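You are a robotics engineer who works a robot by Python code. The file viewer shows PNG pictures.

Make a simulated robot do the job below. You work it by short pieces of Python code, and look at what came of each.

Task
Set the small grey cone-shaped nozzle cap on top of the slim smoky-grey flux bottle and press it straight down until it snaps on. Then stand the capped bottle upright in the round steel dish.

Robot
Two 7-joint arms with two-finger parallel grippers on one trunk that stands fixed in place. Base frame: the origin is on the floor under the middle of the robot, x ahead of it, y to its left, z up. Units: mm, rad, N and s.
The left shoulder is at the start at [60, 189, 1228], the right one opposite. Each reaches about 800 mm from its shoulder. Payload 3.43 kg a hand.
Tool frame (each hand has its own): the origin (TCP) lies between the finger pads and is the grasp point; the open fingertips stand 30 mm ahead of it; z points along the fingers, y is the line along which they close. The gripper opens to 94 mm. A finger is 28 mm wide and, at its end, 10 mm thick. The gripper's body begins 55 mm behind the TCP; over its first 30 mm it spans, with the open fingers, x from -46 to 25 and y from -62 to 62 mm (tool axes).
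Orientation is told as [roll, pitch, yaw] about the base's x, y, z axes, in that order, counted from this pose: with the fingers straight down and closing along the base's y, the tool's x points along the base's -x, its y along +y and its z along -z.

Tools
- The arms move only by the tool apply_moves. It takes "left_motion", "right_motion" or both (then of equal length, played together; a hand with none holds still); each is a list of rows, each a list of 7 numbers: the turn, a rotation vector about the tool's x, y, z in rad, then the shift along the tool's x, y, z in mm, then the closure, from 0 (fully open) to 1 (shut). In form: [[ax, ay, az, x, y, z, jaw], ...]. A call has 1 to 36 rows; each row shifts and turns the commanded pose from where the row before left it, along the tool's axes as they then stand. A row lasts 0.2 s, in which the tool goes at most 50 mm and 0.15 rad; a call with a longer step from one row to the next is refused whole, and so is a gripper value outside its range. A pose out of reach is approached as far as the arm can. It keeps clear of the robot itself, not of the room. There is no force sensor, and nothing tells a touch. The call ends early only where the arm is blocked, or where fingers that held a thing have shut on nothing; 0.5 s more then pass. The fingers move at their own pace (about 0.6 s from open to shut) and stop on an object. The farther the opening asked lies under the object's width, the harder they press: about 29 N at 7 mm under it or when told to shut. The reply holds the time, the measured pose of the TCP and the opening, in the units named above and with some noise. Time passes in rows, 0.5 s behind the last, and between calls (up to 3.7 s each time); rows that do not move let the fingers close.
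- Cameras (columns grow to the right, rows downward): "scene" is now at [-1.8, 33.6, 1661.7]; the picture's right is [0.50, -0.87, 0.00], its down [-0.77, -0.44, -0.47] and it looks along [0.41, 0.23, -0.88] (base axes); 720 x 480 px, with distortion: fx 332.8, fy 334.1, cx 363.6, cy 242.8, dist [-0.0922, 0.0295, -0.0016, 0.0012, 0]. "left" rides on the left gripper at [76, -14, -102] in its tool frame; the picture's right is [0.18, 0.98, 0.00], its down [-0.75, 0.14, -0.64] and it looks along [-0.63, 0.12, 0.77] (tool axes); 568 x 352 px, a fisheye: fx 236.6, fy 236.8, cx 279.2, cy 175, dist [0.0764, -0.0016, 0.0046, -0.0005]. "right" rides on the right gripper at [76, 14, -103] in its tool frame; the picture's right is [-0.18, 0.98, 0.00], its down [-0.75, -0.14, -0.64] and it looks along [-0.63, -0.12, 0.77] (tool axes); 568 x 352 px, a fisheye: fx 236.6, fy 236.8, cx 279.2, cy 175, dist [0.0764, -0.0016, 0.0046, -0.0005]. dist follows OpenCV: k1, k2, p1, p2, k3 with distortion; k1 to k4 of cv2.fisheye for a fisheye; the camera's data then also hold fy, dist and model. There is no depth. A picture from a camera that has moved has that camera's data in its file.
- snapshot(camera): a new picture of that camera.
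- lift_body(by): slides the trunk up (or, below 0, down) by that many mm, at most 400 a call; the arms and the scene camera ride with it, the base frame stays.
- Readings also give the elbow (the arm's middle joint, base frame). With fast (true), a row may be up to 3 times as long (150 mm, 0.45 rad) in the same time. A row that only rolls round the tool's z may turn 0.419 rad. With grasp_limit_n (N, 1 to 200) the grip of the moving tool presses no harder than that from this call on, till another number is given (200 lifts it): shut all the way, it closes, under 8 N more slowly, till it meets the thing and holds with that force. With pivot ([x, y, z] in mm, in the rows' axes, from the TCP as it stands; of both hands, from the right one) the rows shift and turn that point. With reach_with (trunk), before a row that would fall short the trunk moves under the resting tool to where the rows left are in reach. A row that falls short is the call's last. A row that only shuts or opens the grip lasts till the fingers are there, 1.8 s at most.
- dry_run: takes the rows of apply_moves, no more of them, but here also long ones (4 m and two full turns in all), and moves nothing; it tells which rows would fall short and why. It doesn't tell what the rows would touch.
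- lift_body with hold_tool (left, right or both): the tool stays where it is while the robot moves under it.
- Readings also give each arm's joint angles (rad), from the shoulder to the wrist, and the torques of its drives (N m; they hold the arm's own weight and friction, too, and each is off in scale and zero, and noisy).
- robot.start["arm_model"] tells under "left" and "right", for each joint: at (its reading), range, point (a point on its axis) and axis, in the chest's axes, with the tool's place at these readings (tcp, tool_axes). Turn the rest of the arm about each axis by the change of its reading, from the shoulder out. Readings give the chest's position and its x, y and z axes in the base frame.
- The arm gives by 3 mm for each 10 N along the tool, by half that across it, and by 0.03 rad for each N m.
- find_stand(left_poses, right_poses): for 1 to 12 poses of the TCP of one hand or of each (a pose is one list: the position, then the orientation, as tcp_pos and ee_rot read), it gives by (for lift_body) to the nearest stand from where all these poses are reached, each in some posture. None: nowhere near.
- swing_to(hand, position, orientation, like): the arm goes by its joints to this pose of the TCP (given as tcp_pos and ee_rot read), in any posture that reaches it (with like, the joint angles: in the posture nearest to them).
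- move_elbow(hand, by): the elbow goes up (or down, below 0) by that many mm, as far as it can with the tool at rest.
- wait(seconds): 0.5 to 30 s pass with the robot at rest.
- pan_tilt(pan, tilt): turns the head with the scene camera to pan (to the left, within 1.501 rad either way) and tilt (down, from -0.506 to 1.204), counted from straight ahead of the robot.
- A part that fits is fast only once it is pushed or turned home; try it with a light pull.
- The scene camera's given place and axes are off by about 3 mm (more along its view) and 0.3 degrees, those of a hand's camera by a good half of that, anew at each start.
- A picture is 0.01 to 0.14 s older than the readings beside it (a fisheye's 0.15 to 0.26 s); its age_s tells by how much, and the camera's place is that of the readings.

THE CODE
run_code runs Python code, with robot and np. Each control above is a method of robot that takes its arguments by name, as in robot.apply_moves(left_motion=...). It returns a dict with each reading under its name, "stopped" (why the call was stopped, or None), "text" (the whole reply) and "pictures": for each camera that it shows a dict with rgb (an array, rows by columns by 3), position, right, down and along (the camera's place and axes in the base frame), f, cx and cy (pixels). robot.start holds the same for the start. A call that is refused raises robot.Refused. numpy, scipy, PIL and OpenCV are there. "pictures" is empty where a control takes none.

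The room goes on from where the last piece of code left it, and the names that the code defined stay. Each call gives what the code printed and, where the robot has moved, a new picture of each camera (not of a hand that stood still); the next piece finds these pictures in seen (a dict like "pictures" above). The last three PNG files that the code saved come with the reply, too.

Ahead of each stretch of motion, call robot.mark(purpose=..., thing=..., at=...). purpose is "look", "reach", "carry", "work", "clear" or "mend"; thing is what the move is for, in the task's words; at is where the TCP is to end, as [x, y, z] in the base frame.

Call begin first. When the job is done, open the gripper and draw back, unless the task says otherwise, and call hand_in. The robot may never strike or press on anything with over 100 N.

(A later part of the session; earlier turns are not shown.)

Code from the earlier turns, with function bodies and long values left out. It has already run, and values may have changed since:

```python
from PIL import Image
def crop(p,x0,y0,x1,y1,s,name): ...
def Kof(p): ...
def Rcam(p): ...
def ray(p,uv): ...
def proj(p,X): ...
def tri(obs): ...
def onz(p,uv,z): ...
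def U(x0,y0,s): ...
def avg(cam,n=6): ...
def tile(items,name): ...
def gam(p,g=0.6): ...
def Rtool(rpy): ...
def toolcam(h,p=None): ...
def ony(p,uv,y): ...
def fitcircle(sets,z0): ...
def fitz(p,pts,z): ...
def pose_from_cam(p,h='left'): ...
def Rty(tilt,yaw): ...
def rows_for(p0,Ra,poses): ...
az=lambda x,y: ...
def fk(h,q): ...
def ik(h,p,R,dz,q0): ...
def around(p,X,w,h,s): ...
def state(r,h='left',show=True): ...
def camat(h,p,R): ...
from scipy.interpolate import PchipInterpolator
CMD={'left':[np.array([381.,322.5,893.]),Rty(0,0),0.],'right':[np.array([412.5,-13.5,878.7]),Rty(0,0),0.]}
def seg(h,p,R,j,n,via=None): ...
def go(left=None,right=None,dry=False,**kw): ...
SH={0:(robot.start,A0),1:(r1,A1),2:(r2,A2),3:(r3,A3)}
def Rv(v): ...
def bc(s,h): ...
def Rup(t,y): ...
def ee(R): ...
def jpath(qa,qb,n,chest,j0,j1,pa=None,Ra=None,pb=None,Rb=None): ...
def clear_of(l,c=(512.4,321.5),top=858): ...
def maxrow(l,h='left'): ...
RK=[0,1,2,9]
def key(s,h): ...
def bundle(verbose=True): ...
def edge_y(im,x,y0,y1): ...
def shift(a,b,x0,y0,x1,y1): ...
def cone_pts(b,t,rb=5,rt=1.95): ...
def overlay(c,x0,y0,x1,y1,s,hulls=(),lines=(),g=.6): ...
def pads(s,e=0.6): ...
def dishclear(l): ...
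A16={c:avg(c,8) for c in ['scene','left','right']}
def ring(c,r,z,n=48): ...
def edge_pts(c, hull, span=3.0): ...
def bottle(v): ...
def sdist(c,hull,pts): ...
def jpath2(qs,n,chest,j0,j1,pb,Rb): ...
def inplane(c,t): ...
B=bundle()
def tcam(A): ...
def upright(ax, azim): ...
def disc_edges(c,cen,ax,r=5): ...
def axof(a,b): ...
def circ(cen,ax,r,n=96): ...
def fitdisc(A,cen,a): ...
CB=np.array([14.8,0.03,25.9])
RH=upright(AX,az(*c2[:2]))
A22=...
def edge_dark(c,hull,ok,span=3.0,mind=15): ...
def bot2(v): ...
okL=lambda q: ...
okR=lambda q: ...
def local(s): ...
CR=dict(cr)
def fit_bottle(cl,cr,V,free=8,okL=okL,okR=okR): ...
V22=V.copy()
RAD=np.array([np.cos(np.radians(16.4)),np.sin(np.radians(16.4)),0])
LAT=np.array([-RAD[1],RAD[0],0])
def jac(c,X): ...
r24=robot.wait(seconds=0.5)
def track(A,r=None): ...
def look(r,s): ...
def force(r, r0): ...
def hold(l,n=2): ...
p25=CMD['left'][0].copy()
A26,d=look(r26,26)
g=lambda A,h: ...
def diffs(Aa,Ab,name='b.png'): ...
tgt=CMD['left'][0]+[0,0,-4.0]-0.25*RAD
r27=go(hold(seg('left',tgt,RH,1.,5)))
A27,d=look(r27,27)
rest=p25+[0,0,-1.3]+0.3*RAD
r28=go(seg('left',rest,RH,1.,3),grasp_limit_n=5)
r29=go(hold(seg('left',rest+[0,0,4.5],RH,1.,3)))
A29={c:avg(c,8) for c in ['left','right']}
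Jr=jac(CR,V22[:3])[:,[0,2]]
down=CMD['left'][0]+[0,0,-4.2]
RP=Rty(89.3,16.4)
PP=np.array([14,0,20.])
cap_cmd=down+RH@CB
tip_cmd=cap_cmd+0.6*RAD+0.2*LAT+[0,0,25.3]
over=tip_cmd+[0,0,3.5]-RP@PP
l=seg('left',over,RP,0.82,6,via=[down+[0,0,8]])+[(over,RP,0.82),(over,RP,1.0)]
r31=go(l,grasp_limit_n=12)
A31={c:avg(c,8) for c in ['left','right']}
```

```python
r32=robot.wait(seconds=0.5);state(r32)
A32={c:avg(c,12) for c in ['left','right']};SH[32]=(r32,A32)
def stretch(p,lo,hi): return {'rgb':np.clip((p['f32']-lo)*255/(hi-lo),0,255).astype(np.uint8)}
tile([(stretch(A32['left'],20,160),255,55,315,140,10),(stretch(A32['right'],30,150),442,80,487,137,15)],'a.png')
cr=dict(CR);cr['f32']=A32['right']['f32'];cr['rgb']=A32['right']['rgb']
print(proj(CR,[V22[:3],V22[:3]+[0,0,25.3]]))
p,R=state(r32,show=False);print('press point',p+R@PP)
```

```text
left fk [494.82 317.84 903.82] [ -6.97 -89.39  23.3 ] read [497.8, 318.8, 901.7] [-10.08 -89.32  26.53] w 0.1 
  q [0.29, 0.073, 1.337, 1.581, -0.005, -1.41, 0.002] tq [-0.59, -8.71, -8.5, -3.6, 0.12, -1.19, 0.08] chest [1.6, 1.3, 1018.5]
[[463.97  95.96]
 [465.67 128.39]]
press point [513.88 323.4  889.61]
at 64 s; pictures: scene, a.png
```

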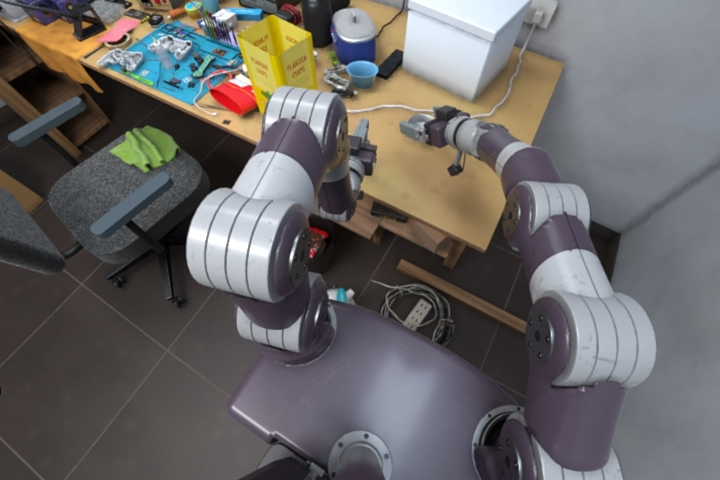

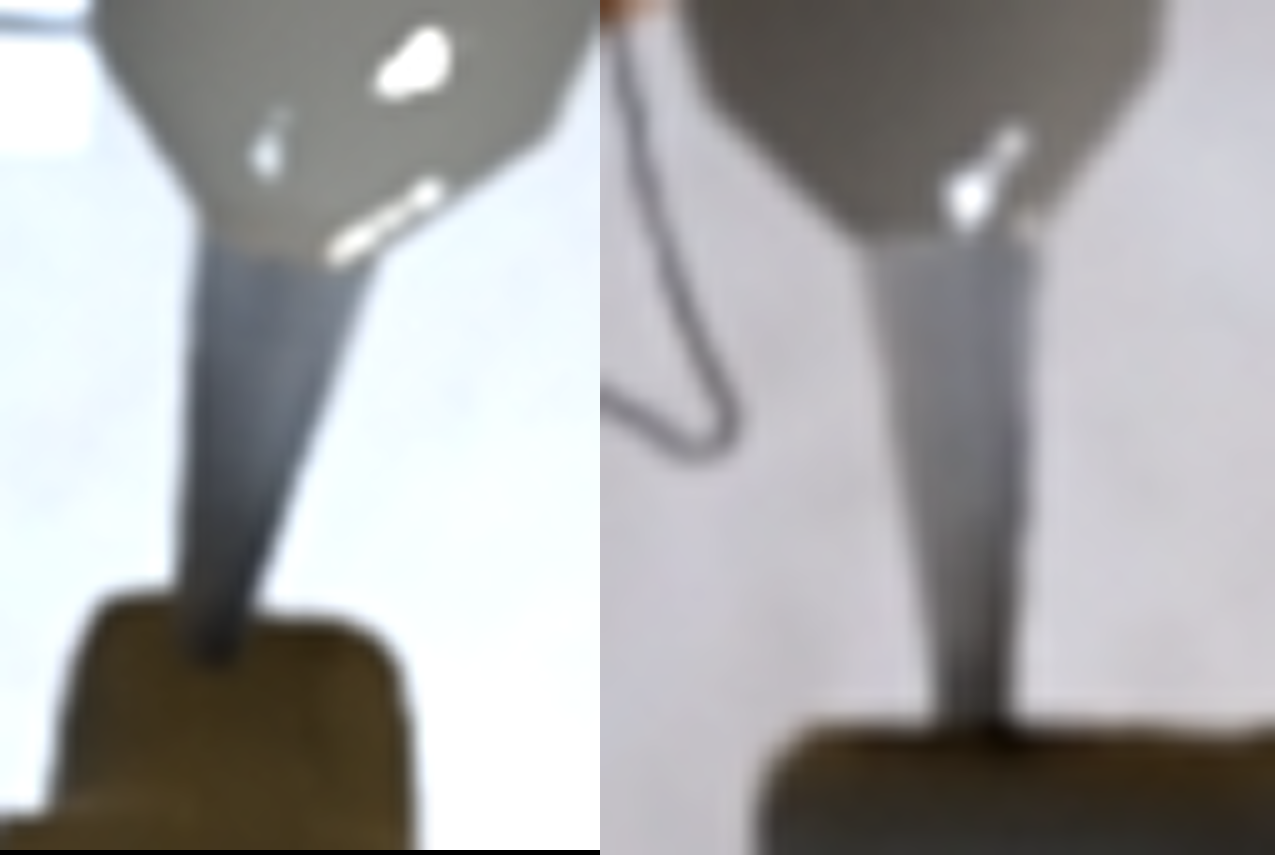

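```python
tgt=over+[0,0,-9.5]-0.3*RAD-0.5*LAT
robot.mark(purpose="work",thing="nozzle cap",at=tgt.tolist())
r33=go(hold(seg('left',tgt,RP,1.0,7,via=[over+[0,0,-2]-0.5*LAT])));print('force',force(r33,r32))
A33={c:avg(c,12) for c in ['left','right']};SH[33]=(r33,A33)
tile([(stretch(A32['right'],30,150),442,80,487,137,15),(stretch(A33['right'],30,150),442,80,487,137,15)],'a.png');diffs(A32,A33)
def capw(A):
    G=g(A,'right');out=[]
    for y in (100,106,112,118):
        v=G[y-2:y+3,452:477].mean(0);bg=(v[:3].mean()+v[-3:].mean())/2;out.append(((bg-v)/bg).sum())
    return np.array(out)
print(capw(A32),capw(A33))
```

```text
cmd [497.53 316.74 892.44]
left fk [495.35 317.66 899.28] [-171.07  -89.4  -172.55] read [497.0, 317.3, 899.0] [-169.88  -89.44 -173.84] w 0.1 
  q [0.286, 0.103, 1.347, 1.552, 0.0, -1.44, 0.002] tq [-0.2, -0.97, -1.53, 0.76, -0.03, 2.19, 0.07] chest [0.4, 1.4, 1016.7]
stopped: None clock 65.7
force [-1.68 -0.55 16.09]
[3.1  2.83 3.09 2.85] [3.38 3.01 3.14 2.99]
at 66 s; pictures: scene, left, a.png, b.png
```

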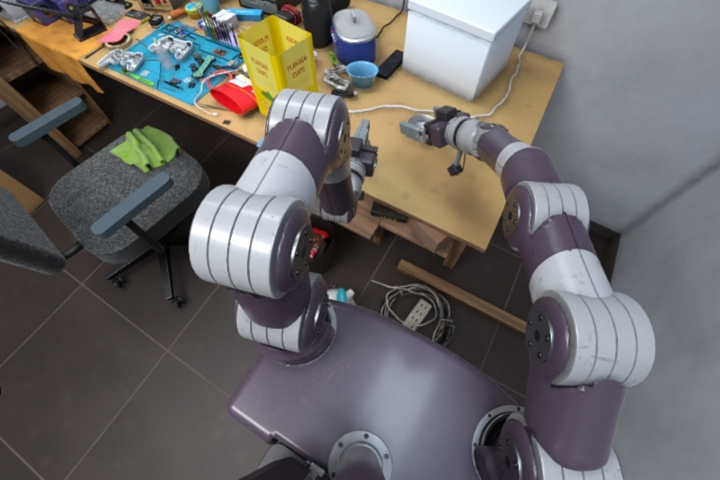

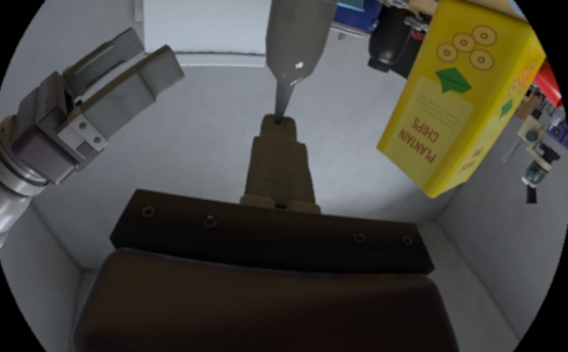

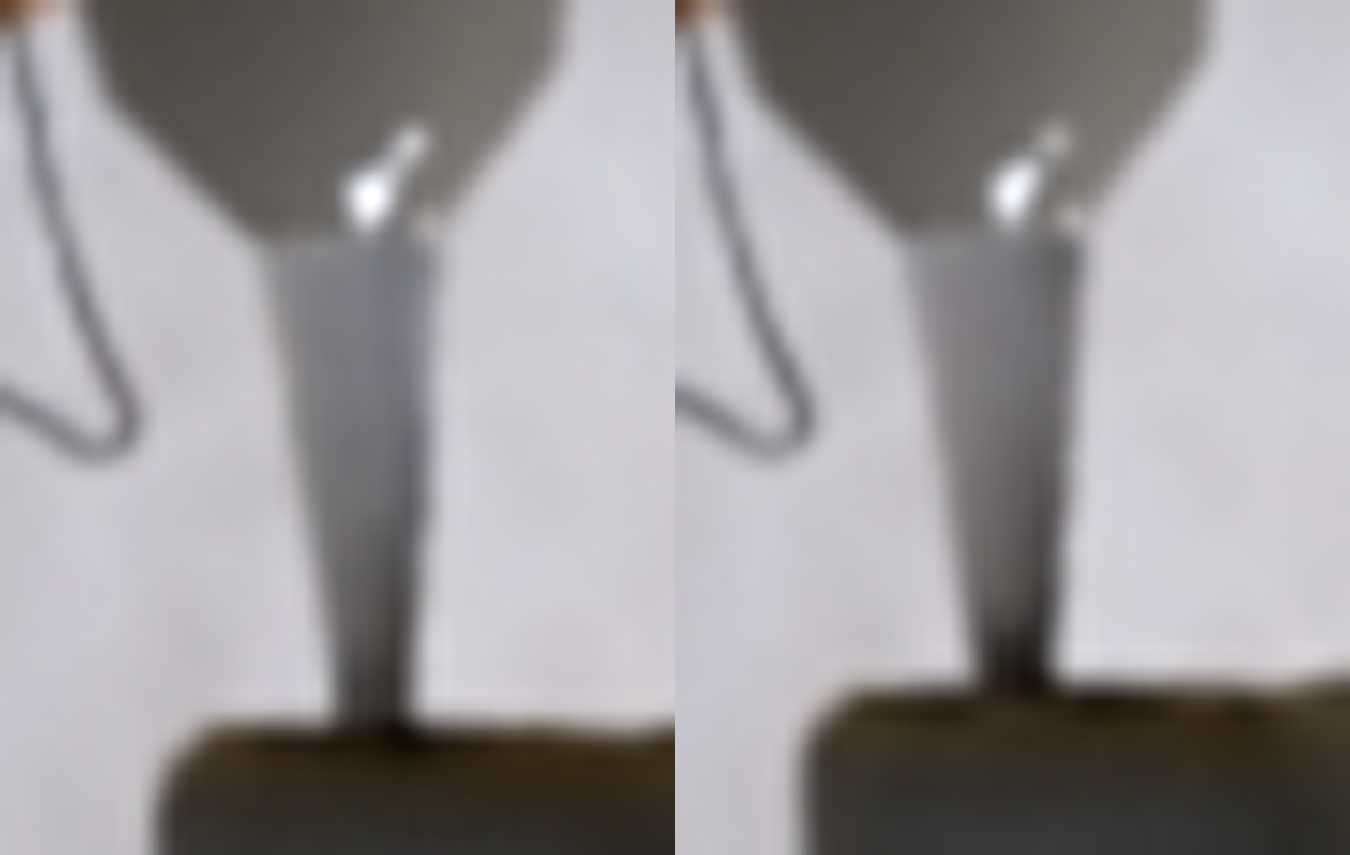

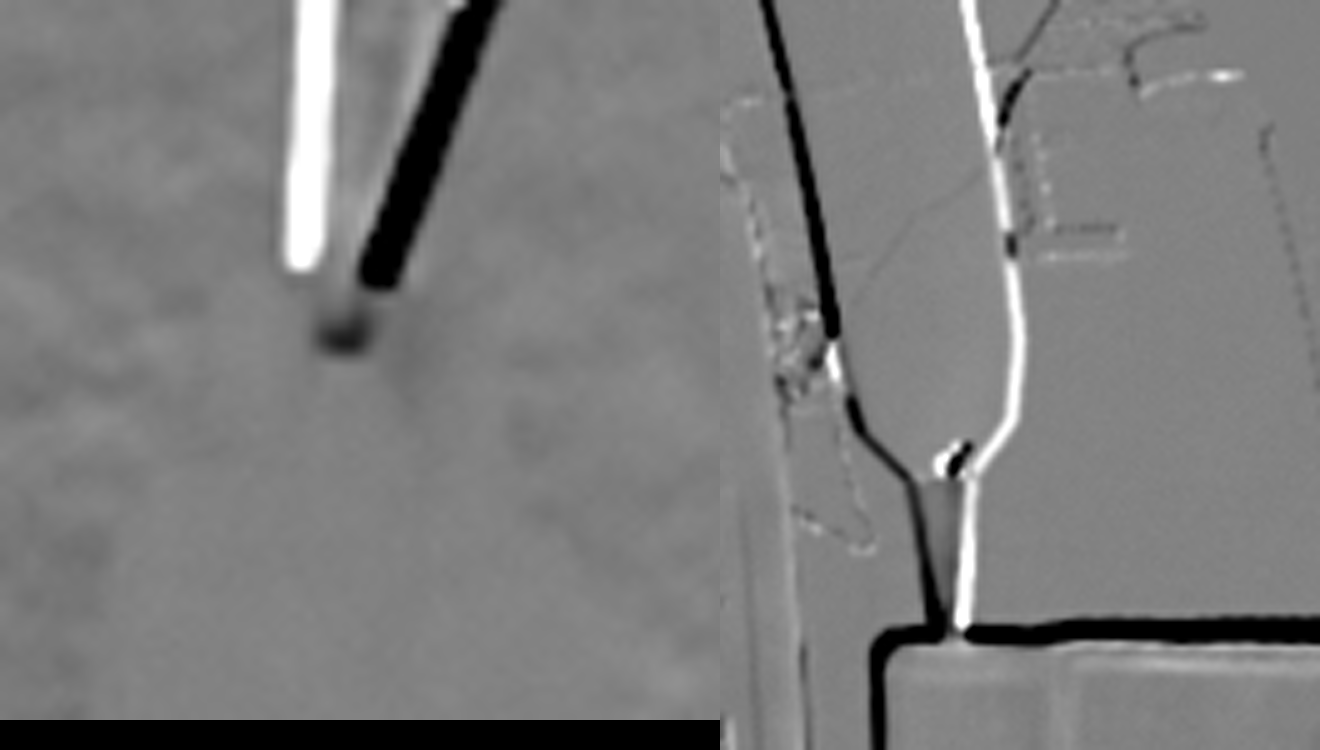

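```python
tt=onz(tcam(A32),U(255,55,10)(213,652),19.3);print(tt)
ax_cmd=over+RP@tt;print(ax_cmd)
RG=Rty(65,16.4);pg=np.array([ax_cmd[0],ax_cmd[1],820.])
up=over+[0,0,2]
l=seg('left',up,RP,1.0,3)+[(up,RP,0.7),(up,RP,0.4)]
sv=[np.copy(CMD['left'][0]),CMD['left'][1],CMD['left'][2]];CMD['left']=[up,RP,0.4]
l+=seg('left',pg,RG,0.4,9);CMD['left']=sv;l=hold(l,1)
RR2=Rty(52,55);pr2=np.array([520,-50,890.])
rr=seg('right',pr2,RR2,0.,len(l)-4);rr=[tuple(CMD['right'])]*3+hold(rr,1)
DISH=np.array([724.3,242.6]);RD=Rty(65,az(*DISH))
print(maxrow(l),maxrow(rr,'right'))
ext=[(pg+[0,0,50],RG,1),(np.array([620,282,872]),Rty(65,az(620,282)),1),(np.r_[DISH,872],RD,1),(np.r_[DISH,820],RD,1)]
t=go(l+ext,rr+[rr[-1]]*4,dry=True);print(t)
if 'every row' in t:
    robot.mark(purpose="reach",thing="flux bottle",at=pg.tolist())
    r34=go(l,rr)
    A34={c:avg(c,8) for c in ['scene','left','right']};SH[34]=(r34,A34);RK.append(34)
    tile([(gam(A34['left'],.8),180,0,400,230,4)],'a.png')
```

```text
[15.47 -2.44 19.3 ]
[516.7  320.36 886.24]
(np.float64(0.06457718232379021), np.float64(13.113771008038404)) (np.float64(0.030226247790347178), np.float64(35.116362178385934))
every row is in reach
cmd [516.7  320.36 820.  ]
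left fk [514.36 319.28 819.78] [ -0.38 -64.9   16.68] read [517.6, 321.7, 819.8] [ -0.52 -64.92  16.79] w 56.8 
  q [0.281, 0.234, 1.196, 1.508, 0.003, -0.929, 0.003] tq [-0.45, -10.55, -8.87, -3.3, 0.02, -1.06, 0.06] chest [1.7, -0.3, 1021.8]
cmd [520. -50. 890.]
right fk [518.61 -52.4  890.32] [ -0.02 -52.4   55.24] read [520.3, -50.3, 890.4] [  0.06 -52.31  55.23] w 93.9 
  q [-0.012, 0.04, 1.183, 1.23, 1.52, 0.702, -2.213] tq [-0.42, -9.44, -10.18, -5.82, 0.27, 0.66, 0.02] chest [1.7, -0.3, 1021.8]
stopped: None clock 68.9
at 69 s; pictures: scene, right, left, a.png
```

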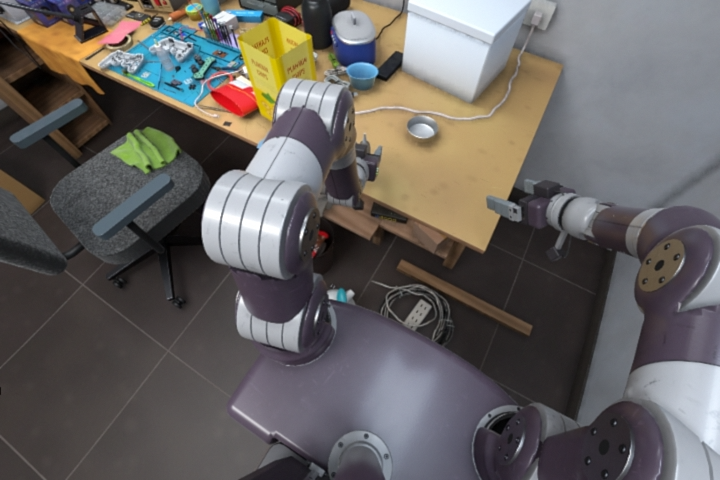

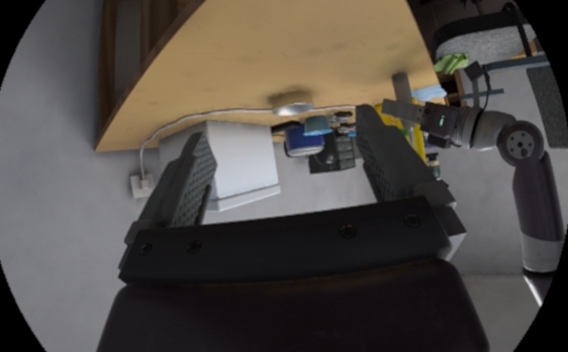

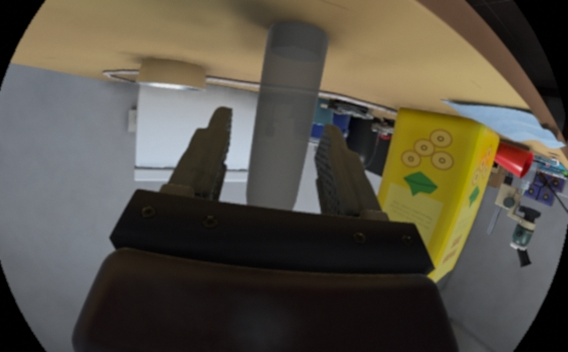

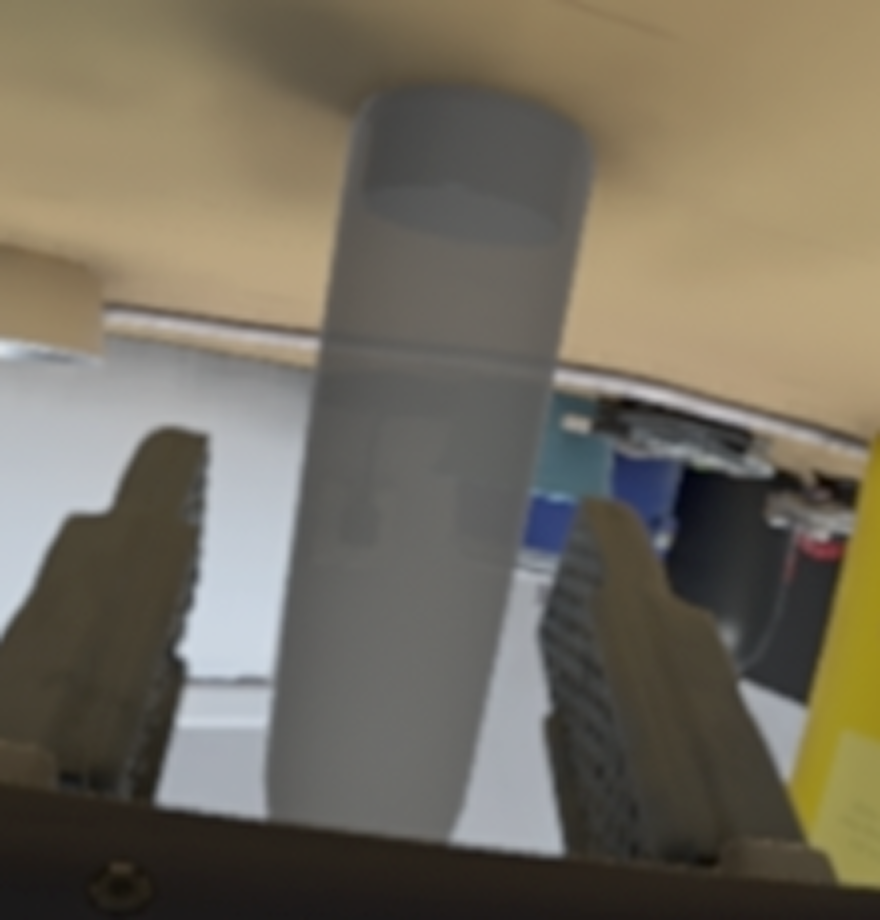

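```python
u=U(180,0,4);c=tcam(A34)
o,d1=ray(c,u(284,635));o,d2=ray(c,u(492,675));dm=(d1+d2)/np.linalg.norm(d1+d2);D=14.4/np.sin(np.arccos(d1@d2)/2);print('bottle axis in tool',o+dm*D)
tile([(A16['left'],75,40,165,120,8),(A22['right'],130,0,245,80,7)],'a.png')
def camof(s,h):
    p,R=state(SH[s][0],h,False);q=B['cam'](h,p,R);q['rgb']=SH[s][1][h]['rgb'];q['f32']=SH[s][1][h]['f32'];return q
rg=[ring(DISH,45.5,775),ring(DISH,37,752)]
Image.fromarray(np.hstack([overlay(camof(16,'left'),75,40,165,120,6,[],rg,1),overlay(camof(17,'left'),395,195,475,275,6,[],rg,1),overlay(camof(6,'left'),190,100,270,180,6,[],rg,1)])).save('b.png')
```

```text
bottle axis in tool [-1.07  1.16  0.6 ]
at 69 s; pictures: a.png, b.png
```

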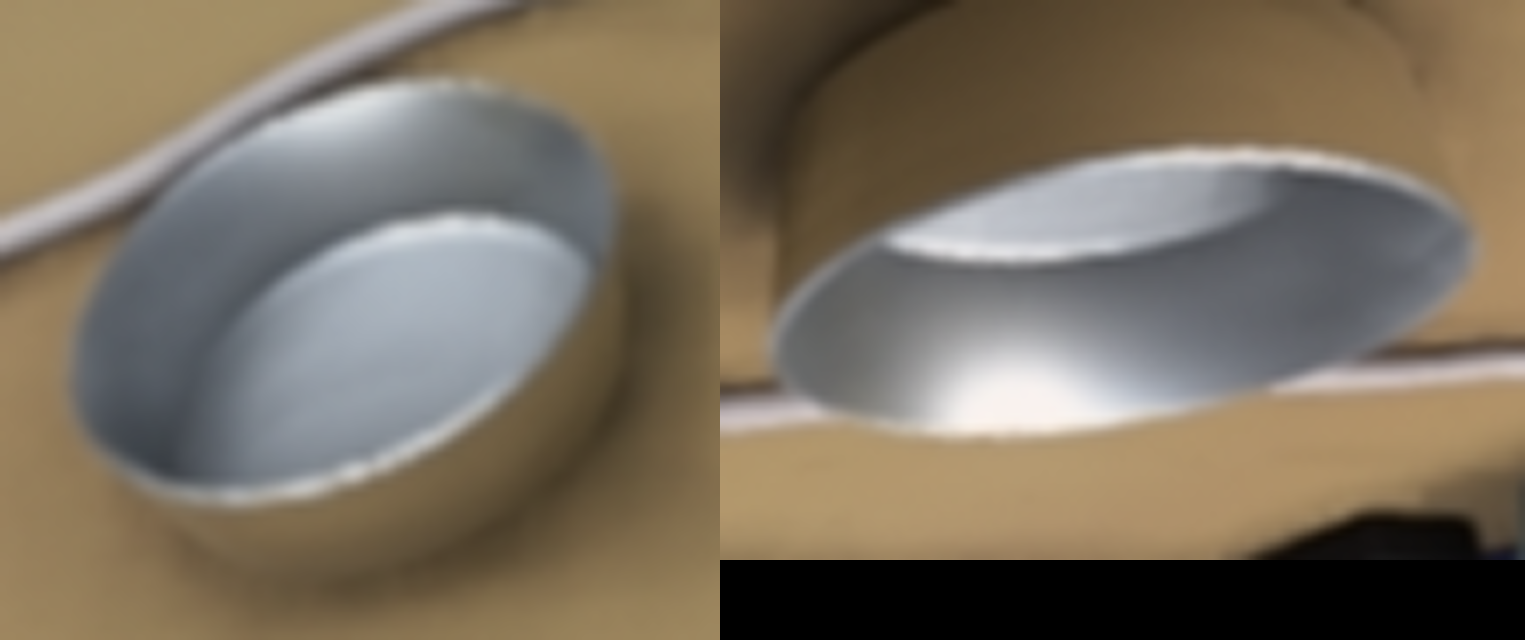

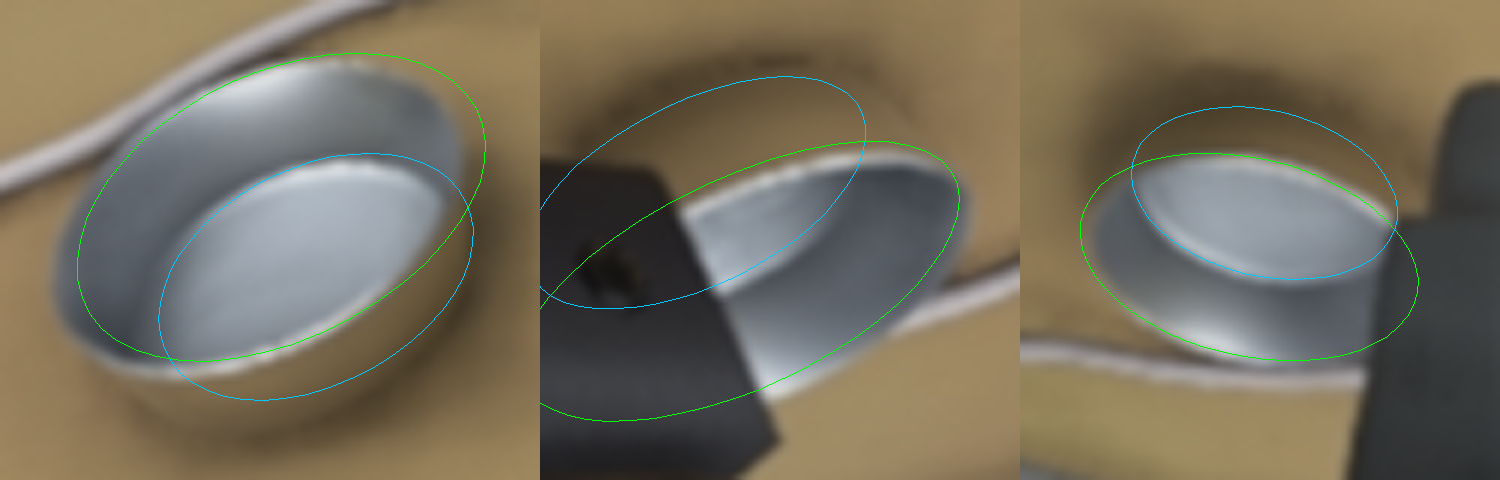

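```python
ua=U(75,40,8);ub=U(130,0,7);uc=U(190,100,6);ud=U(395,195,6)
rA=[ua(*a) for a in [(75,380),(110,270),(200,165),(320,100),(440,82),(560,115),(615,200),(590,285),(500,395),(360,470),(230,495),(120,460)]]
rB=[ub(x-720,y) for x,y in [(777,350),(830,265),(950,205),(1100,165),(1230,154),(1380,175),(1472,245),(1400,335),(1200,405),(1000,435),(830,412)]]
rC=[uc(x-1020,y) for x,y in [(1093,235),(1130,178),(1220,158),(1310,175),(1385,218),(1300,368),(1215,355),(1130,305)]]
rD=[ud(x-540,y) for x,y in [(690,212),(780,175),(880,157),(945,170),(970,215),(930,295),(850,358),(770,397)]]
print(fitcircle([(bc(16,'left'),rA),(CR,rB),(bc(6,'left'),rC),(bc(17,'left'),rD)],778))
fA=[ua(*a) for a in [(585,265),(530,222),(460,210),(370,228),(280,275),(215,350)]]
fB=[ub(x-720,y) for x,y in [(890,243),(950,260),(1030,264),(1130,252),(1220,226),(1280,190)]]
fC=[uc(x-1020,y) for x,y in [(1140,195),(1180,245),(1250,278),(1320,282),(1375,262)]]
print(fitcircle([(bc(16,'left'),fA),(CR,fB),(bc(6,'left'),fC)],752))
pg2=pg+1.1*LAT+0.5*RAD
robot.mark(purpose="reach",thing="flux bottle",at=pg2.tolist())
r35=go([(pg2,RG,0.55),(pg2,RG,0.55),(pg2,RG,1.0),(pg2,RG,1.0)],grasp_limit_n=7)
A35={c:avg(c,8) for c in ['left','right']};SH[35]=(r35,A35)
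tile([(gam(A35['left'],.8),180,0,400,230,4)],'a.png')
```

```text
(array([712.11, 243.22, 784.63,  42.62]), np.float64(1.928537990526916))
(array([715.74, 244.01, 761.36,  34.03]), np.float64(0.806476130899453))
cmd [516.87 321.55 820.  ]
left fk [514.06 320.03 819.84] [ -0.23 -64.91  16.58] read [517.3, 322.0, 819.5] [ -0.29 -64.86  16.44] w 33.4 
  q [0.283, 0.234, 1.196, 1.508, 0.002, -0.929, 0.002] tq [-0.45, -9.84, -8.39, -3.49, 0.02, -1.03, 0.08] chest [1.6, -0.3, 1021.8]
stopped: None clock 71.1
at 71 s; pictures: scene, left, a.png
```

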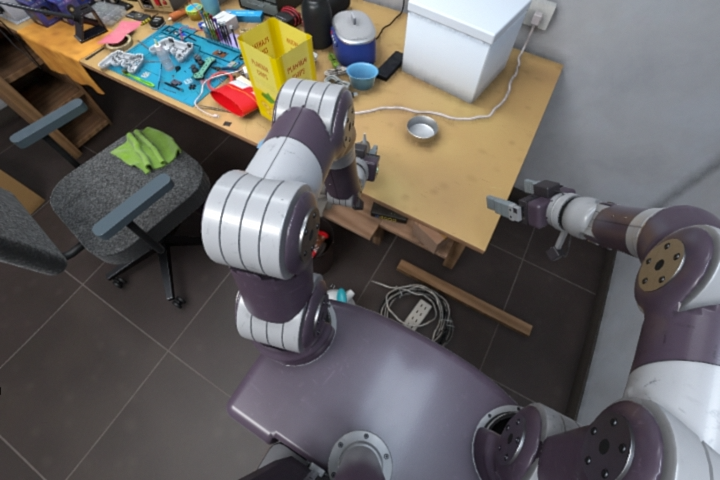

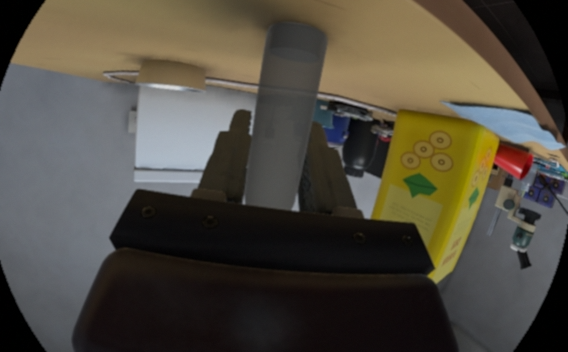

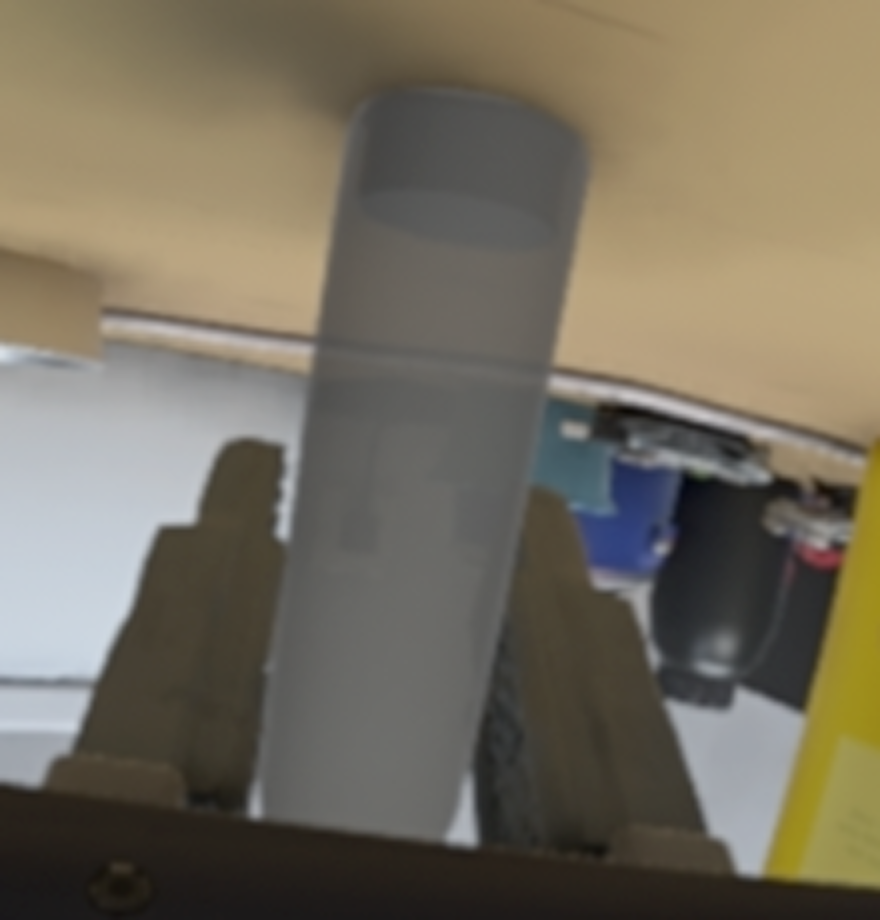

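```python
c=camof(35,'left');cr=camof(35,'right')
rg=[ring([716,243.5],44,782),ring([716,243.5],40,750)]
Image.fromarray(np.hstack([overlay(c,130,45,215,105,9,[],rg,1),overlay(cr,262,80,322,125,12,[],rg,1)])).save('a.png')
for z in (778,781,784): print(z,[fitz(cc,pp,z)[0] for cc,pp in [(bc(16,'left'),rA),(CR,rB),(bc(6,'left'),rC),(bc(17,'left'),rD)]])
for z in (752,755,758): print(z,[fitz(cc,pp,z)[0] for cc,pp in [(bc(16,'left'),fA),(CR,fB),(bc(6,'left'),fC)]])
```

```text
778 [array([720.46, 246.75,  44.68]), array([726.31, 255.97,  46.97]), array([721.73, 245.98,  45.29]), array([725.97, 242.85,  45.14])]
781 [array([716.67, 245.56,  44.01]), array([720.03, 250.76,  45.28]), array([717.36, 245.82,  44.66]), array([719.99, 240.41,  44.07])]
784 [array([712.88, 244.36,  43.35]), array([713.76, 245.55,  43.59]), array([713.  , 245.66,  44.02]), array([714.01, 237.97,  43.  ])]
752 [array([726.25, 247.59,  36.05]), array([736.  , 260.29,  32.23]), array([726.3 , 244.19,  36.41])]
755 [array([722.82, 246.52,  35.58]), array([730.95, 256.19,  31.35]), array([722.35, 244.07,  35.95])]
758 [array([719.38, 245.45,  35.1 ]), array([725.9 , 252.1 ,  30.47]), array([718.4 , 243.95,  35.5 ])]
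at 71 s; pictures: a.png
```

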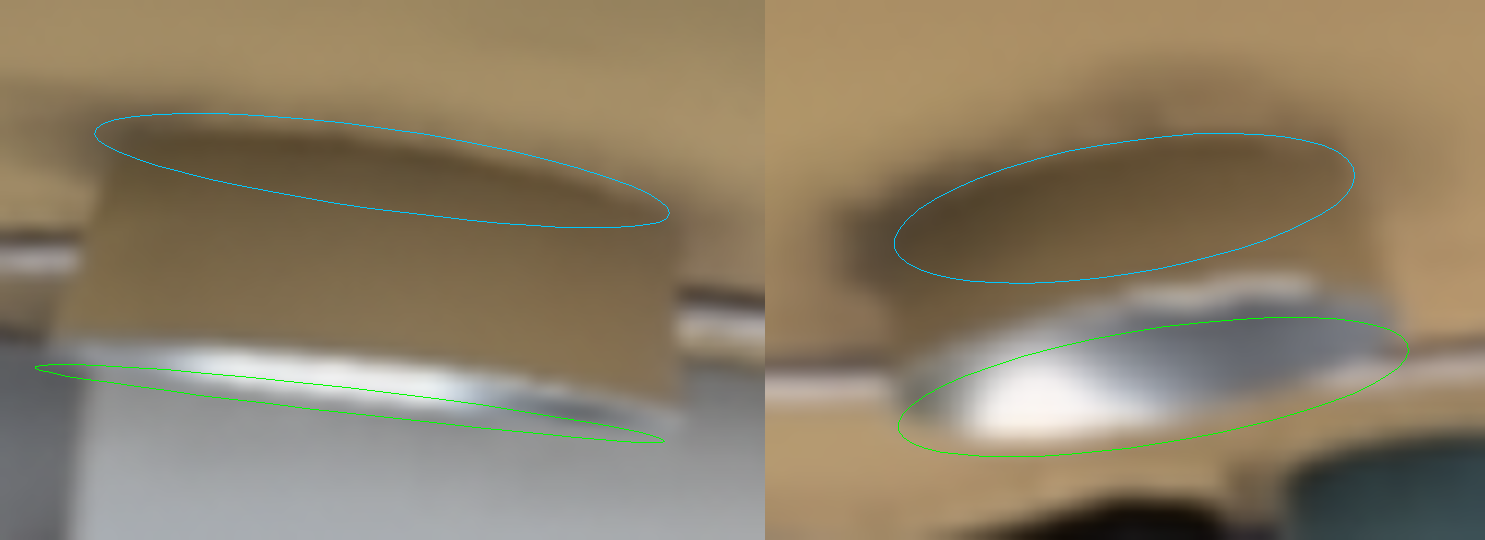

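```python
DC=np.array([723.,246.]);RD=Rty(65,az(*DC));pd=np.r_[DC,829.]
ip=PchipInterpolator([0,.2,.5,.8,1],np.array([pg2,pg2+[14,-5,36],[622,284,870],np.r_[DC-[7,-2.5],862],pd]))
n=16;l=[]
for i in range(1,n+1):
    t=i/n;s=0.6*t+0.4*(3*t*t-2*t**3);c=ip(s);l.append((c,Rty(65,az(*c[:2])+(1-s)*(16.4-az(*pg2[:2]))),1.))
l=hold(l,2);print(np.array([a[0] for a in l]),maxrow(l))
t=go(l,dry=True);print(t)
if 'every row' in t:
    robot.mark(purpose="carry",thing="capped flux bottle",at=[723,246,823])
    r36=go(l)
    A36={c:avg(c,8) for c in ['scene','left','right']};SH[36]=(r36,A36)
    tile([(gam(A36['left'],.8),180,0,420,220,3),(gam(A36['right'],.8),250,80,350,190,6)],'a.png')
```

```text
[[517.7  321.26 829.67]
 [520.55 320.24 840.38]
 [525.55 318.45 850.31]
 [532.43 316.   856.96]
 [546.8  310.91 861.79]
 [569.51 302.86 865.97]
 [596.35 293.29 868.9 ]
 [622.   284.   870.  ]
 [648.78 274.01 869.43]
 [677.73 263.03 867.85]
 [701.69 253.91 865.49]
 [714.99 248.87 862.59]
 [718.8  247.5  857.48]
 [721.28 246.61 848.37]
 [722.62 246.13 838.19]
 [723.   246.   829.  ]
 [723.   246.   829.  ]
 [723.   246.   829.  ]] (np.float64(0.02806686803030555), np.float64(31.000458432531538))
every row is in reach
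cmd [723. 246. 829.]
left fk [721.25 244.13 829.9 ] [ -0.08 -64.81   5.15] read [722.0, 245.6, 828.8] [ -0.06 -64.8    5.21] w 33.4 
  q [0.084, 0.812, 0.756, 0.859, 0.009, -0.417, -0.005] tq [-0.63, -16.61, -10.86, -5.59, 0.07, -1.13, 0.07] chest [2.5, -0.2, 1023.6]
stopped: None clock 74.8
at 75 s; pictures: scene, left, a.png
```

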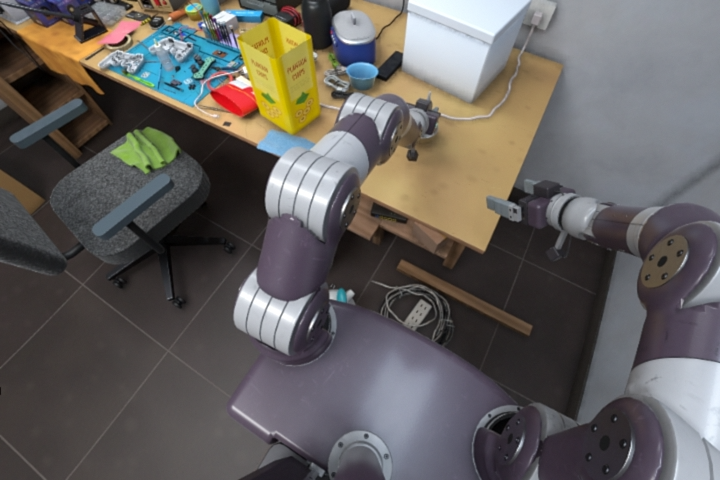

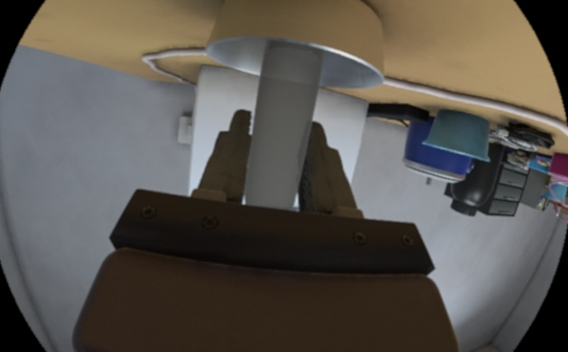

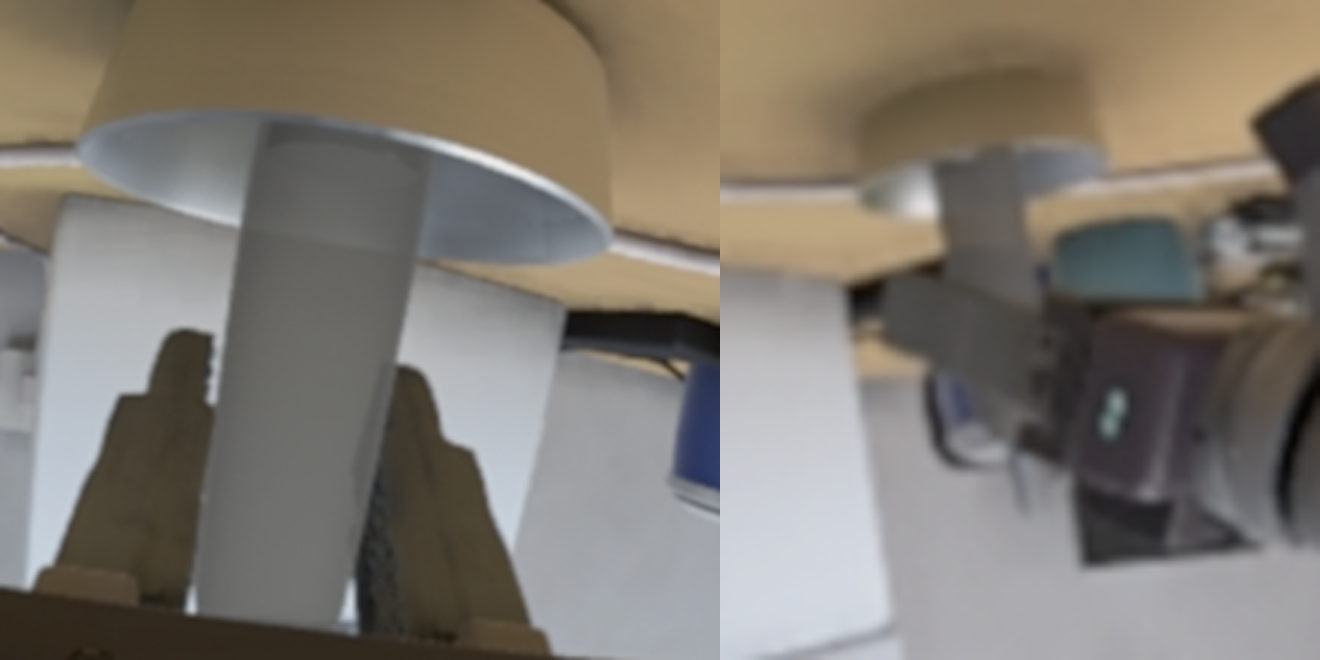

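```python
robot.mark(purpose="carry",thing="capped flux bottle",at=[723,246,822])
r37=go(seg('left',np.r_[DC,822.3],RD,1.,4));F=force(r37,r36);print('force',F)
k=0
while F[2]<2.0 and k<2:
    r37=go(seg('left',CMD['left'][0]+[0,0,-1.4],RD,1.,2));F=force(r37,r36);print('force',F);k+=1
A37={c:avg(c,8) for c in ['left','right']}
print('bottle in hand',shift(A35['left'],A37['left'],240,130,315,205))
tile([(gam(A37['left'],.8),180,0,420,220,3),(gam(A37['right'],.8),250,80,350,190,6)],'a.png')
```

```text
cmd [723.  246.  822.3]
left fk [721.23 245.13 826.12] [  0.04 -64.99   5.04] read [721.4, 246.1, 823.8] [ -0.06 -64.8    5.21] w 33.4 
  q [0.086, 0.824, 0.756, 0.853, 0.005, -0.426, -0.003] tq [-0.16, -14.44, -9.61, -5.34, 0.01, -0.88, 0.07] chest [2.5, -0.2, 1023.7]
stopped: None clock 75.7
force [-5.64  0.45  5.08]
bottle in hand (array([-0.01, -0.36]), 0.985)
at 76 s; pictures: scene, left, a.png
```

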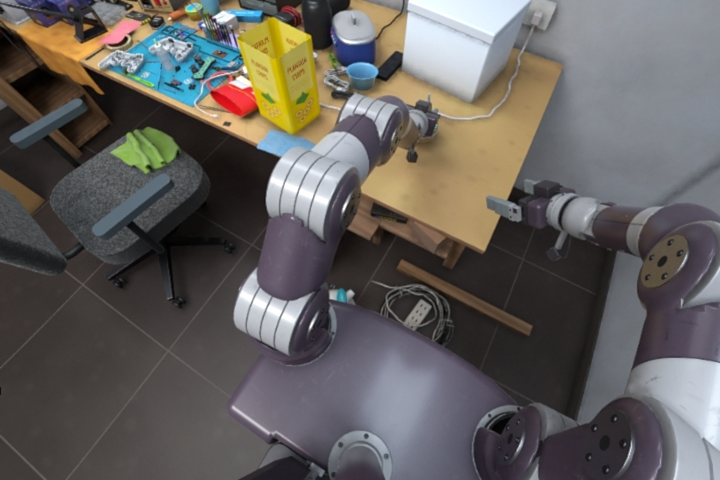

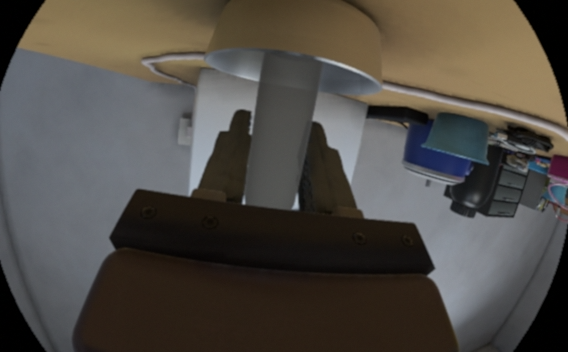

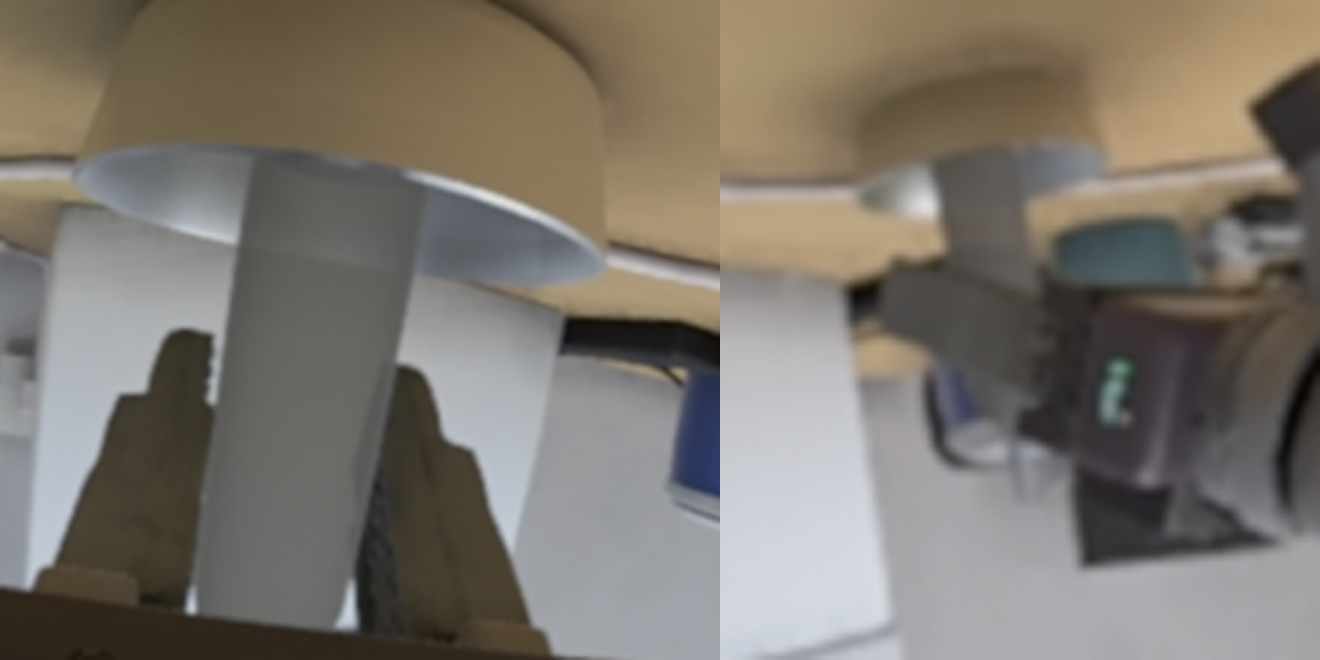

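```python
r38=robot.wait(seconds=0.5);state(r38);print(force(r38,r36),np.array(r38['left_joint torques'])-r36['left_joint torques'])
A38={c:avg(c,8) for c in ['left','right']}
cr=camof(36,'right');J=jac(cr,np.array([690,200,845.]))
print('hand px',shift(A36['right'],A38['right'],308,130,330,165),'px per mm up',J[:,2],'dish px',shift(A36['right'],A38['right'],268,88,318,104))
```

```text
left fk [720.57 245.02 824.96] [  0.05 -64.88   5.03] read [721.2, 246.1, 823.8] [ -0.11 -64.86   5.21] w 33.4 
  q [0.086, 0.826, 0.756, 0.853, 0.005, -0.426, -0.003] tq [-0.42, -14.06, -9.02, -4.35, 0.13, -0.57, 0.08] chest [2.2, -0.3, 1023.7]
[-1.87  0.05  4.33] [0.21 2.55 1.84 1.24 0.06 0.56 0.01]
hand px (array([-0.06, -3.25]), 0.939) px per mm up [0.08 0.54] dish px (array([-0.05, -0.04]), 0.997)
at 76 s; pictures: scene
```

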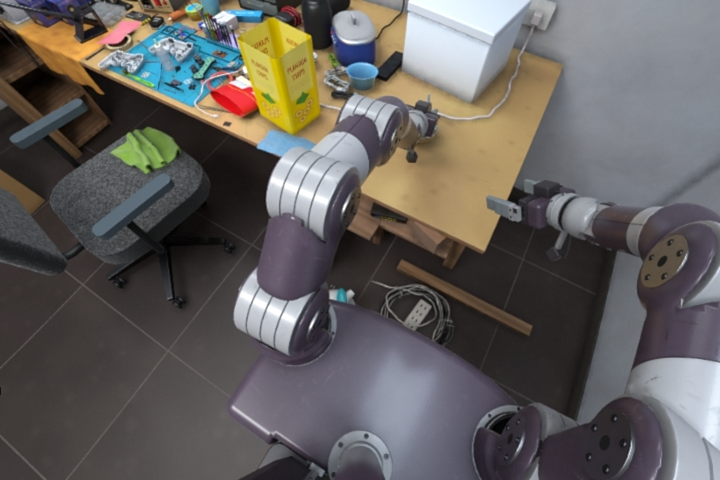

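```python
p0=CMD['left'][0]+[0,0,0.9];back=p0-130*RD[:,2]
l=[(p0,RD,1.0),(p0,RD,0.3)]
sv=list(CMD['left']);CMD['left']=[p0,RD,0.3];l+=seg('left',back,RD,0.0,7);CMD['left']=sv;l=hold(l,1)
t=go(l,dry=True);print(t)
if 'every row' in t:
    robot.mark(purpose="clear",thing="capped flux bottle",at=back.tolist())
    r39=go(l)
    A39={c:avg(c,8) for c in ['scene','left','right']};SH[39]=(r39,A39)
    flip=lambda p,x0,y0,x1,y1,s:({'rgb':np.ascontiguousarray(p['rgb'][y0:y1,x0:x1][::-1,::-1])},0,0,x1-x0,y1-y0,s)
    tile([flip(A39['left'],230,0,370,150,5),flip(A39['right'],255,80,340,180,7)],'a.png')
    tile([(A39['scene'],370,70,480,170,7)],'b.png')
```

```text
every row is in reach
cmd [605.62 235.82 878.14]
left fk [604.01 235.2  879.73] [  0.4  -65.17   4.69] read [605.7, 237.3, 878.0] [  0.29 -65.03   4.76] w 94.0 
  q [0.086, 0.253, 1.038, 1.361, 0.005, -0.648, -0.005] tq [-0.49, -11.64, -10.0, -4.45, 0.12, -1.13, 0.06] chest [2.1, -0.2, 1023.6]
stopped: None clock 78.7
at 79 s; pictures: scene, left, a.png, b.png
```

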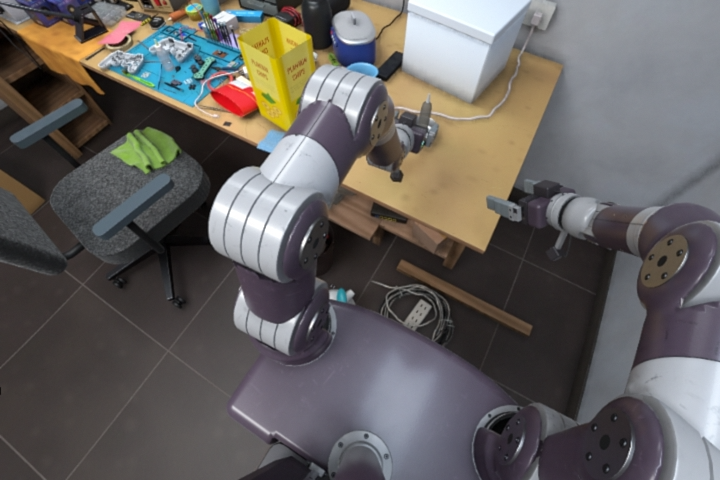

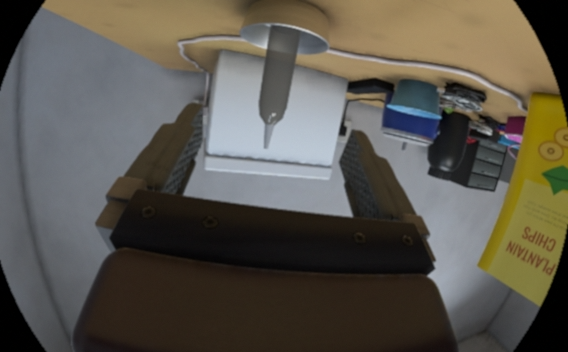

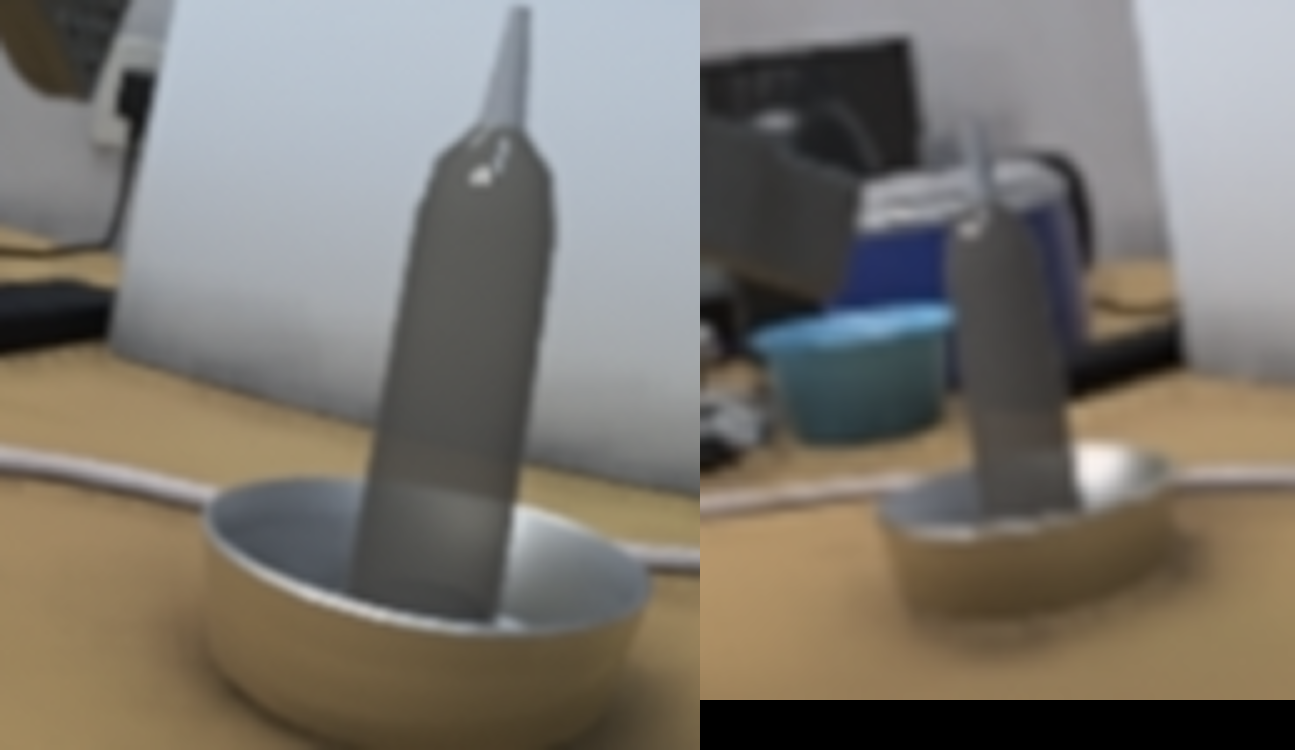

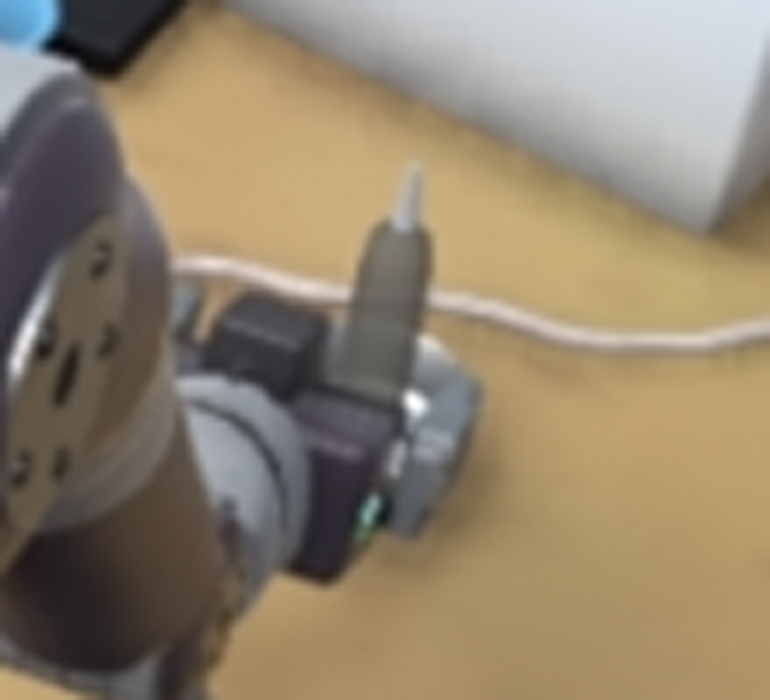

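```python
fl=lambda x,y:U(230,0,5)(699-x,749-y);fr=lambda x,y:U(255,80,7)(594-(x-700),699-y)
cl,cr=camof(39,'left'),camof(39,'right')
tip=tri([(cl,fl(520,7)),(cr,fr(970,117))]);low=tri([(cl,fl(432,555)),(cr,fr(1026,485))])
d=tip[0]-low[0];print(tip,low,'lean deg',np.degrees(np.arctan2(np.hypot(*d[:2]),d[2])))
tile([(A22['scene'],60,0,580,260,1.5),(A39['scene'],60,0,580,260,1.5)],'a.png')
```

```text
(array([719.14, 244.2 , 889.73]), [0.8, 0.8]) (array([719.31, 243.87, 779.03]), [0.5, 0.5]) lean deg 0.19552542988332575
at 79 s; pictures: a.png
```

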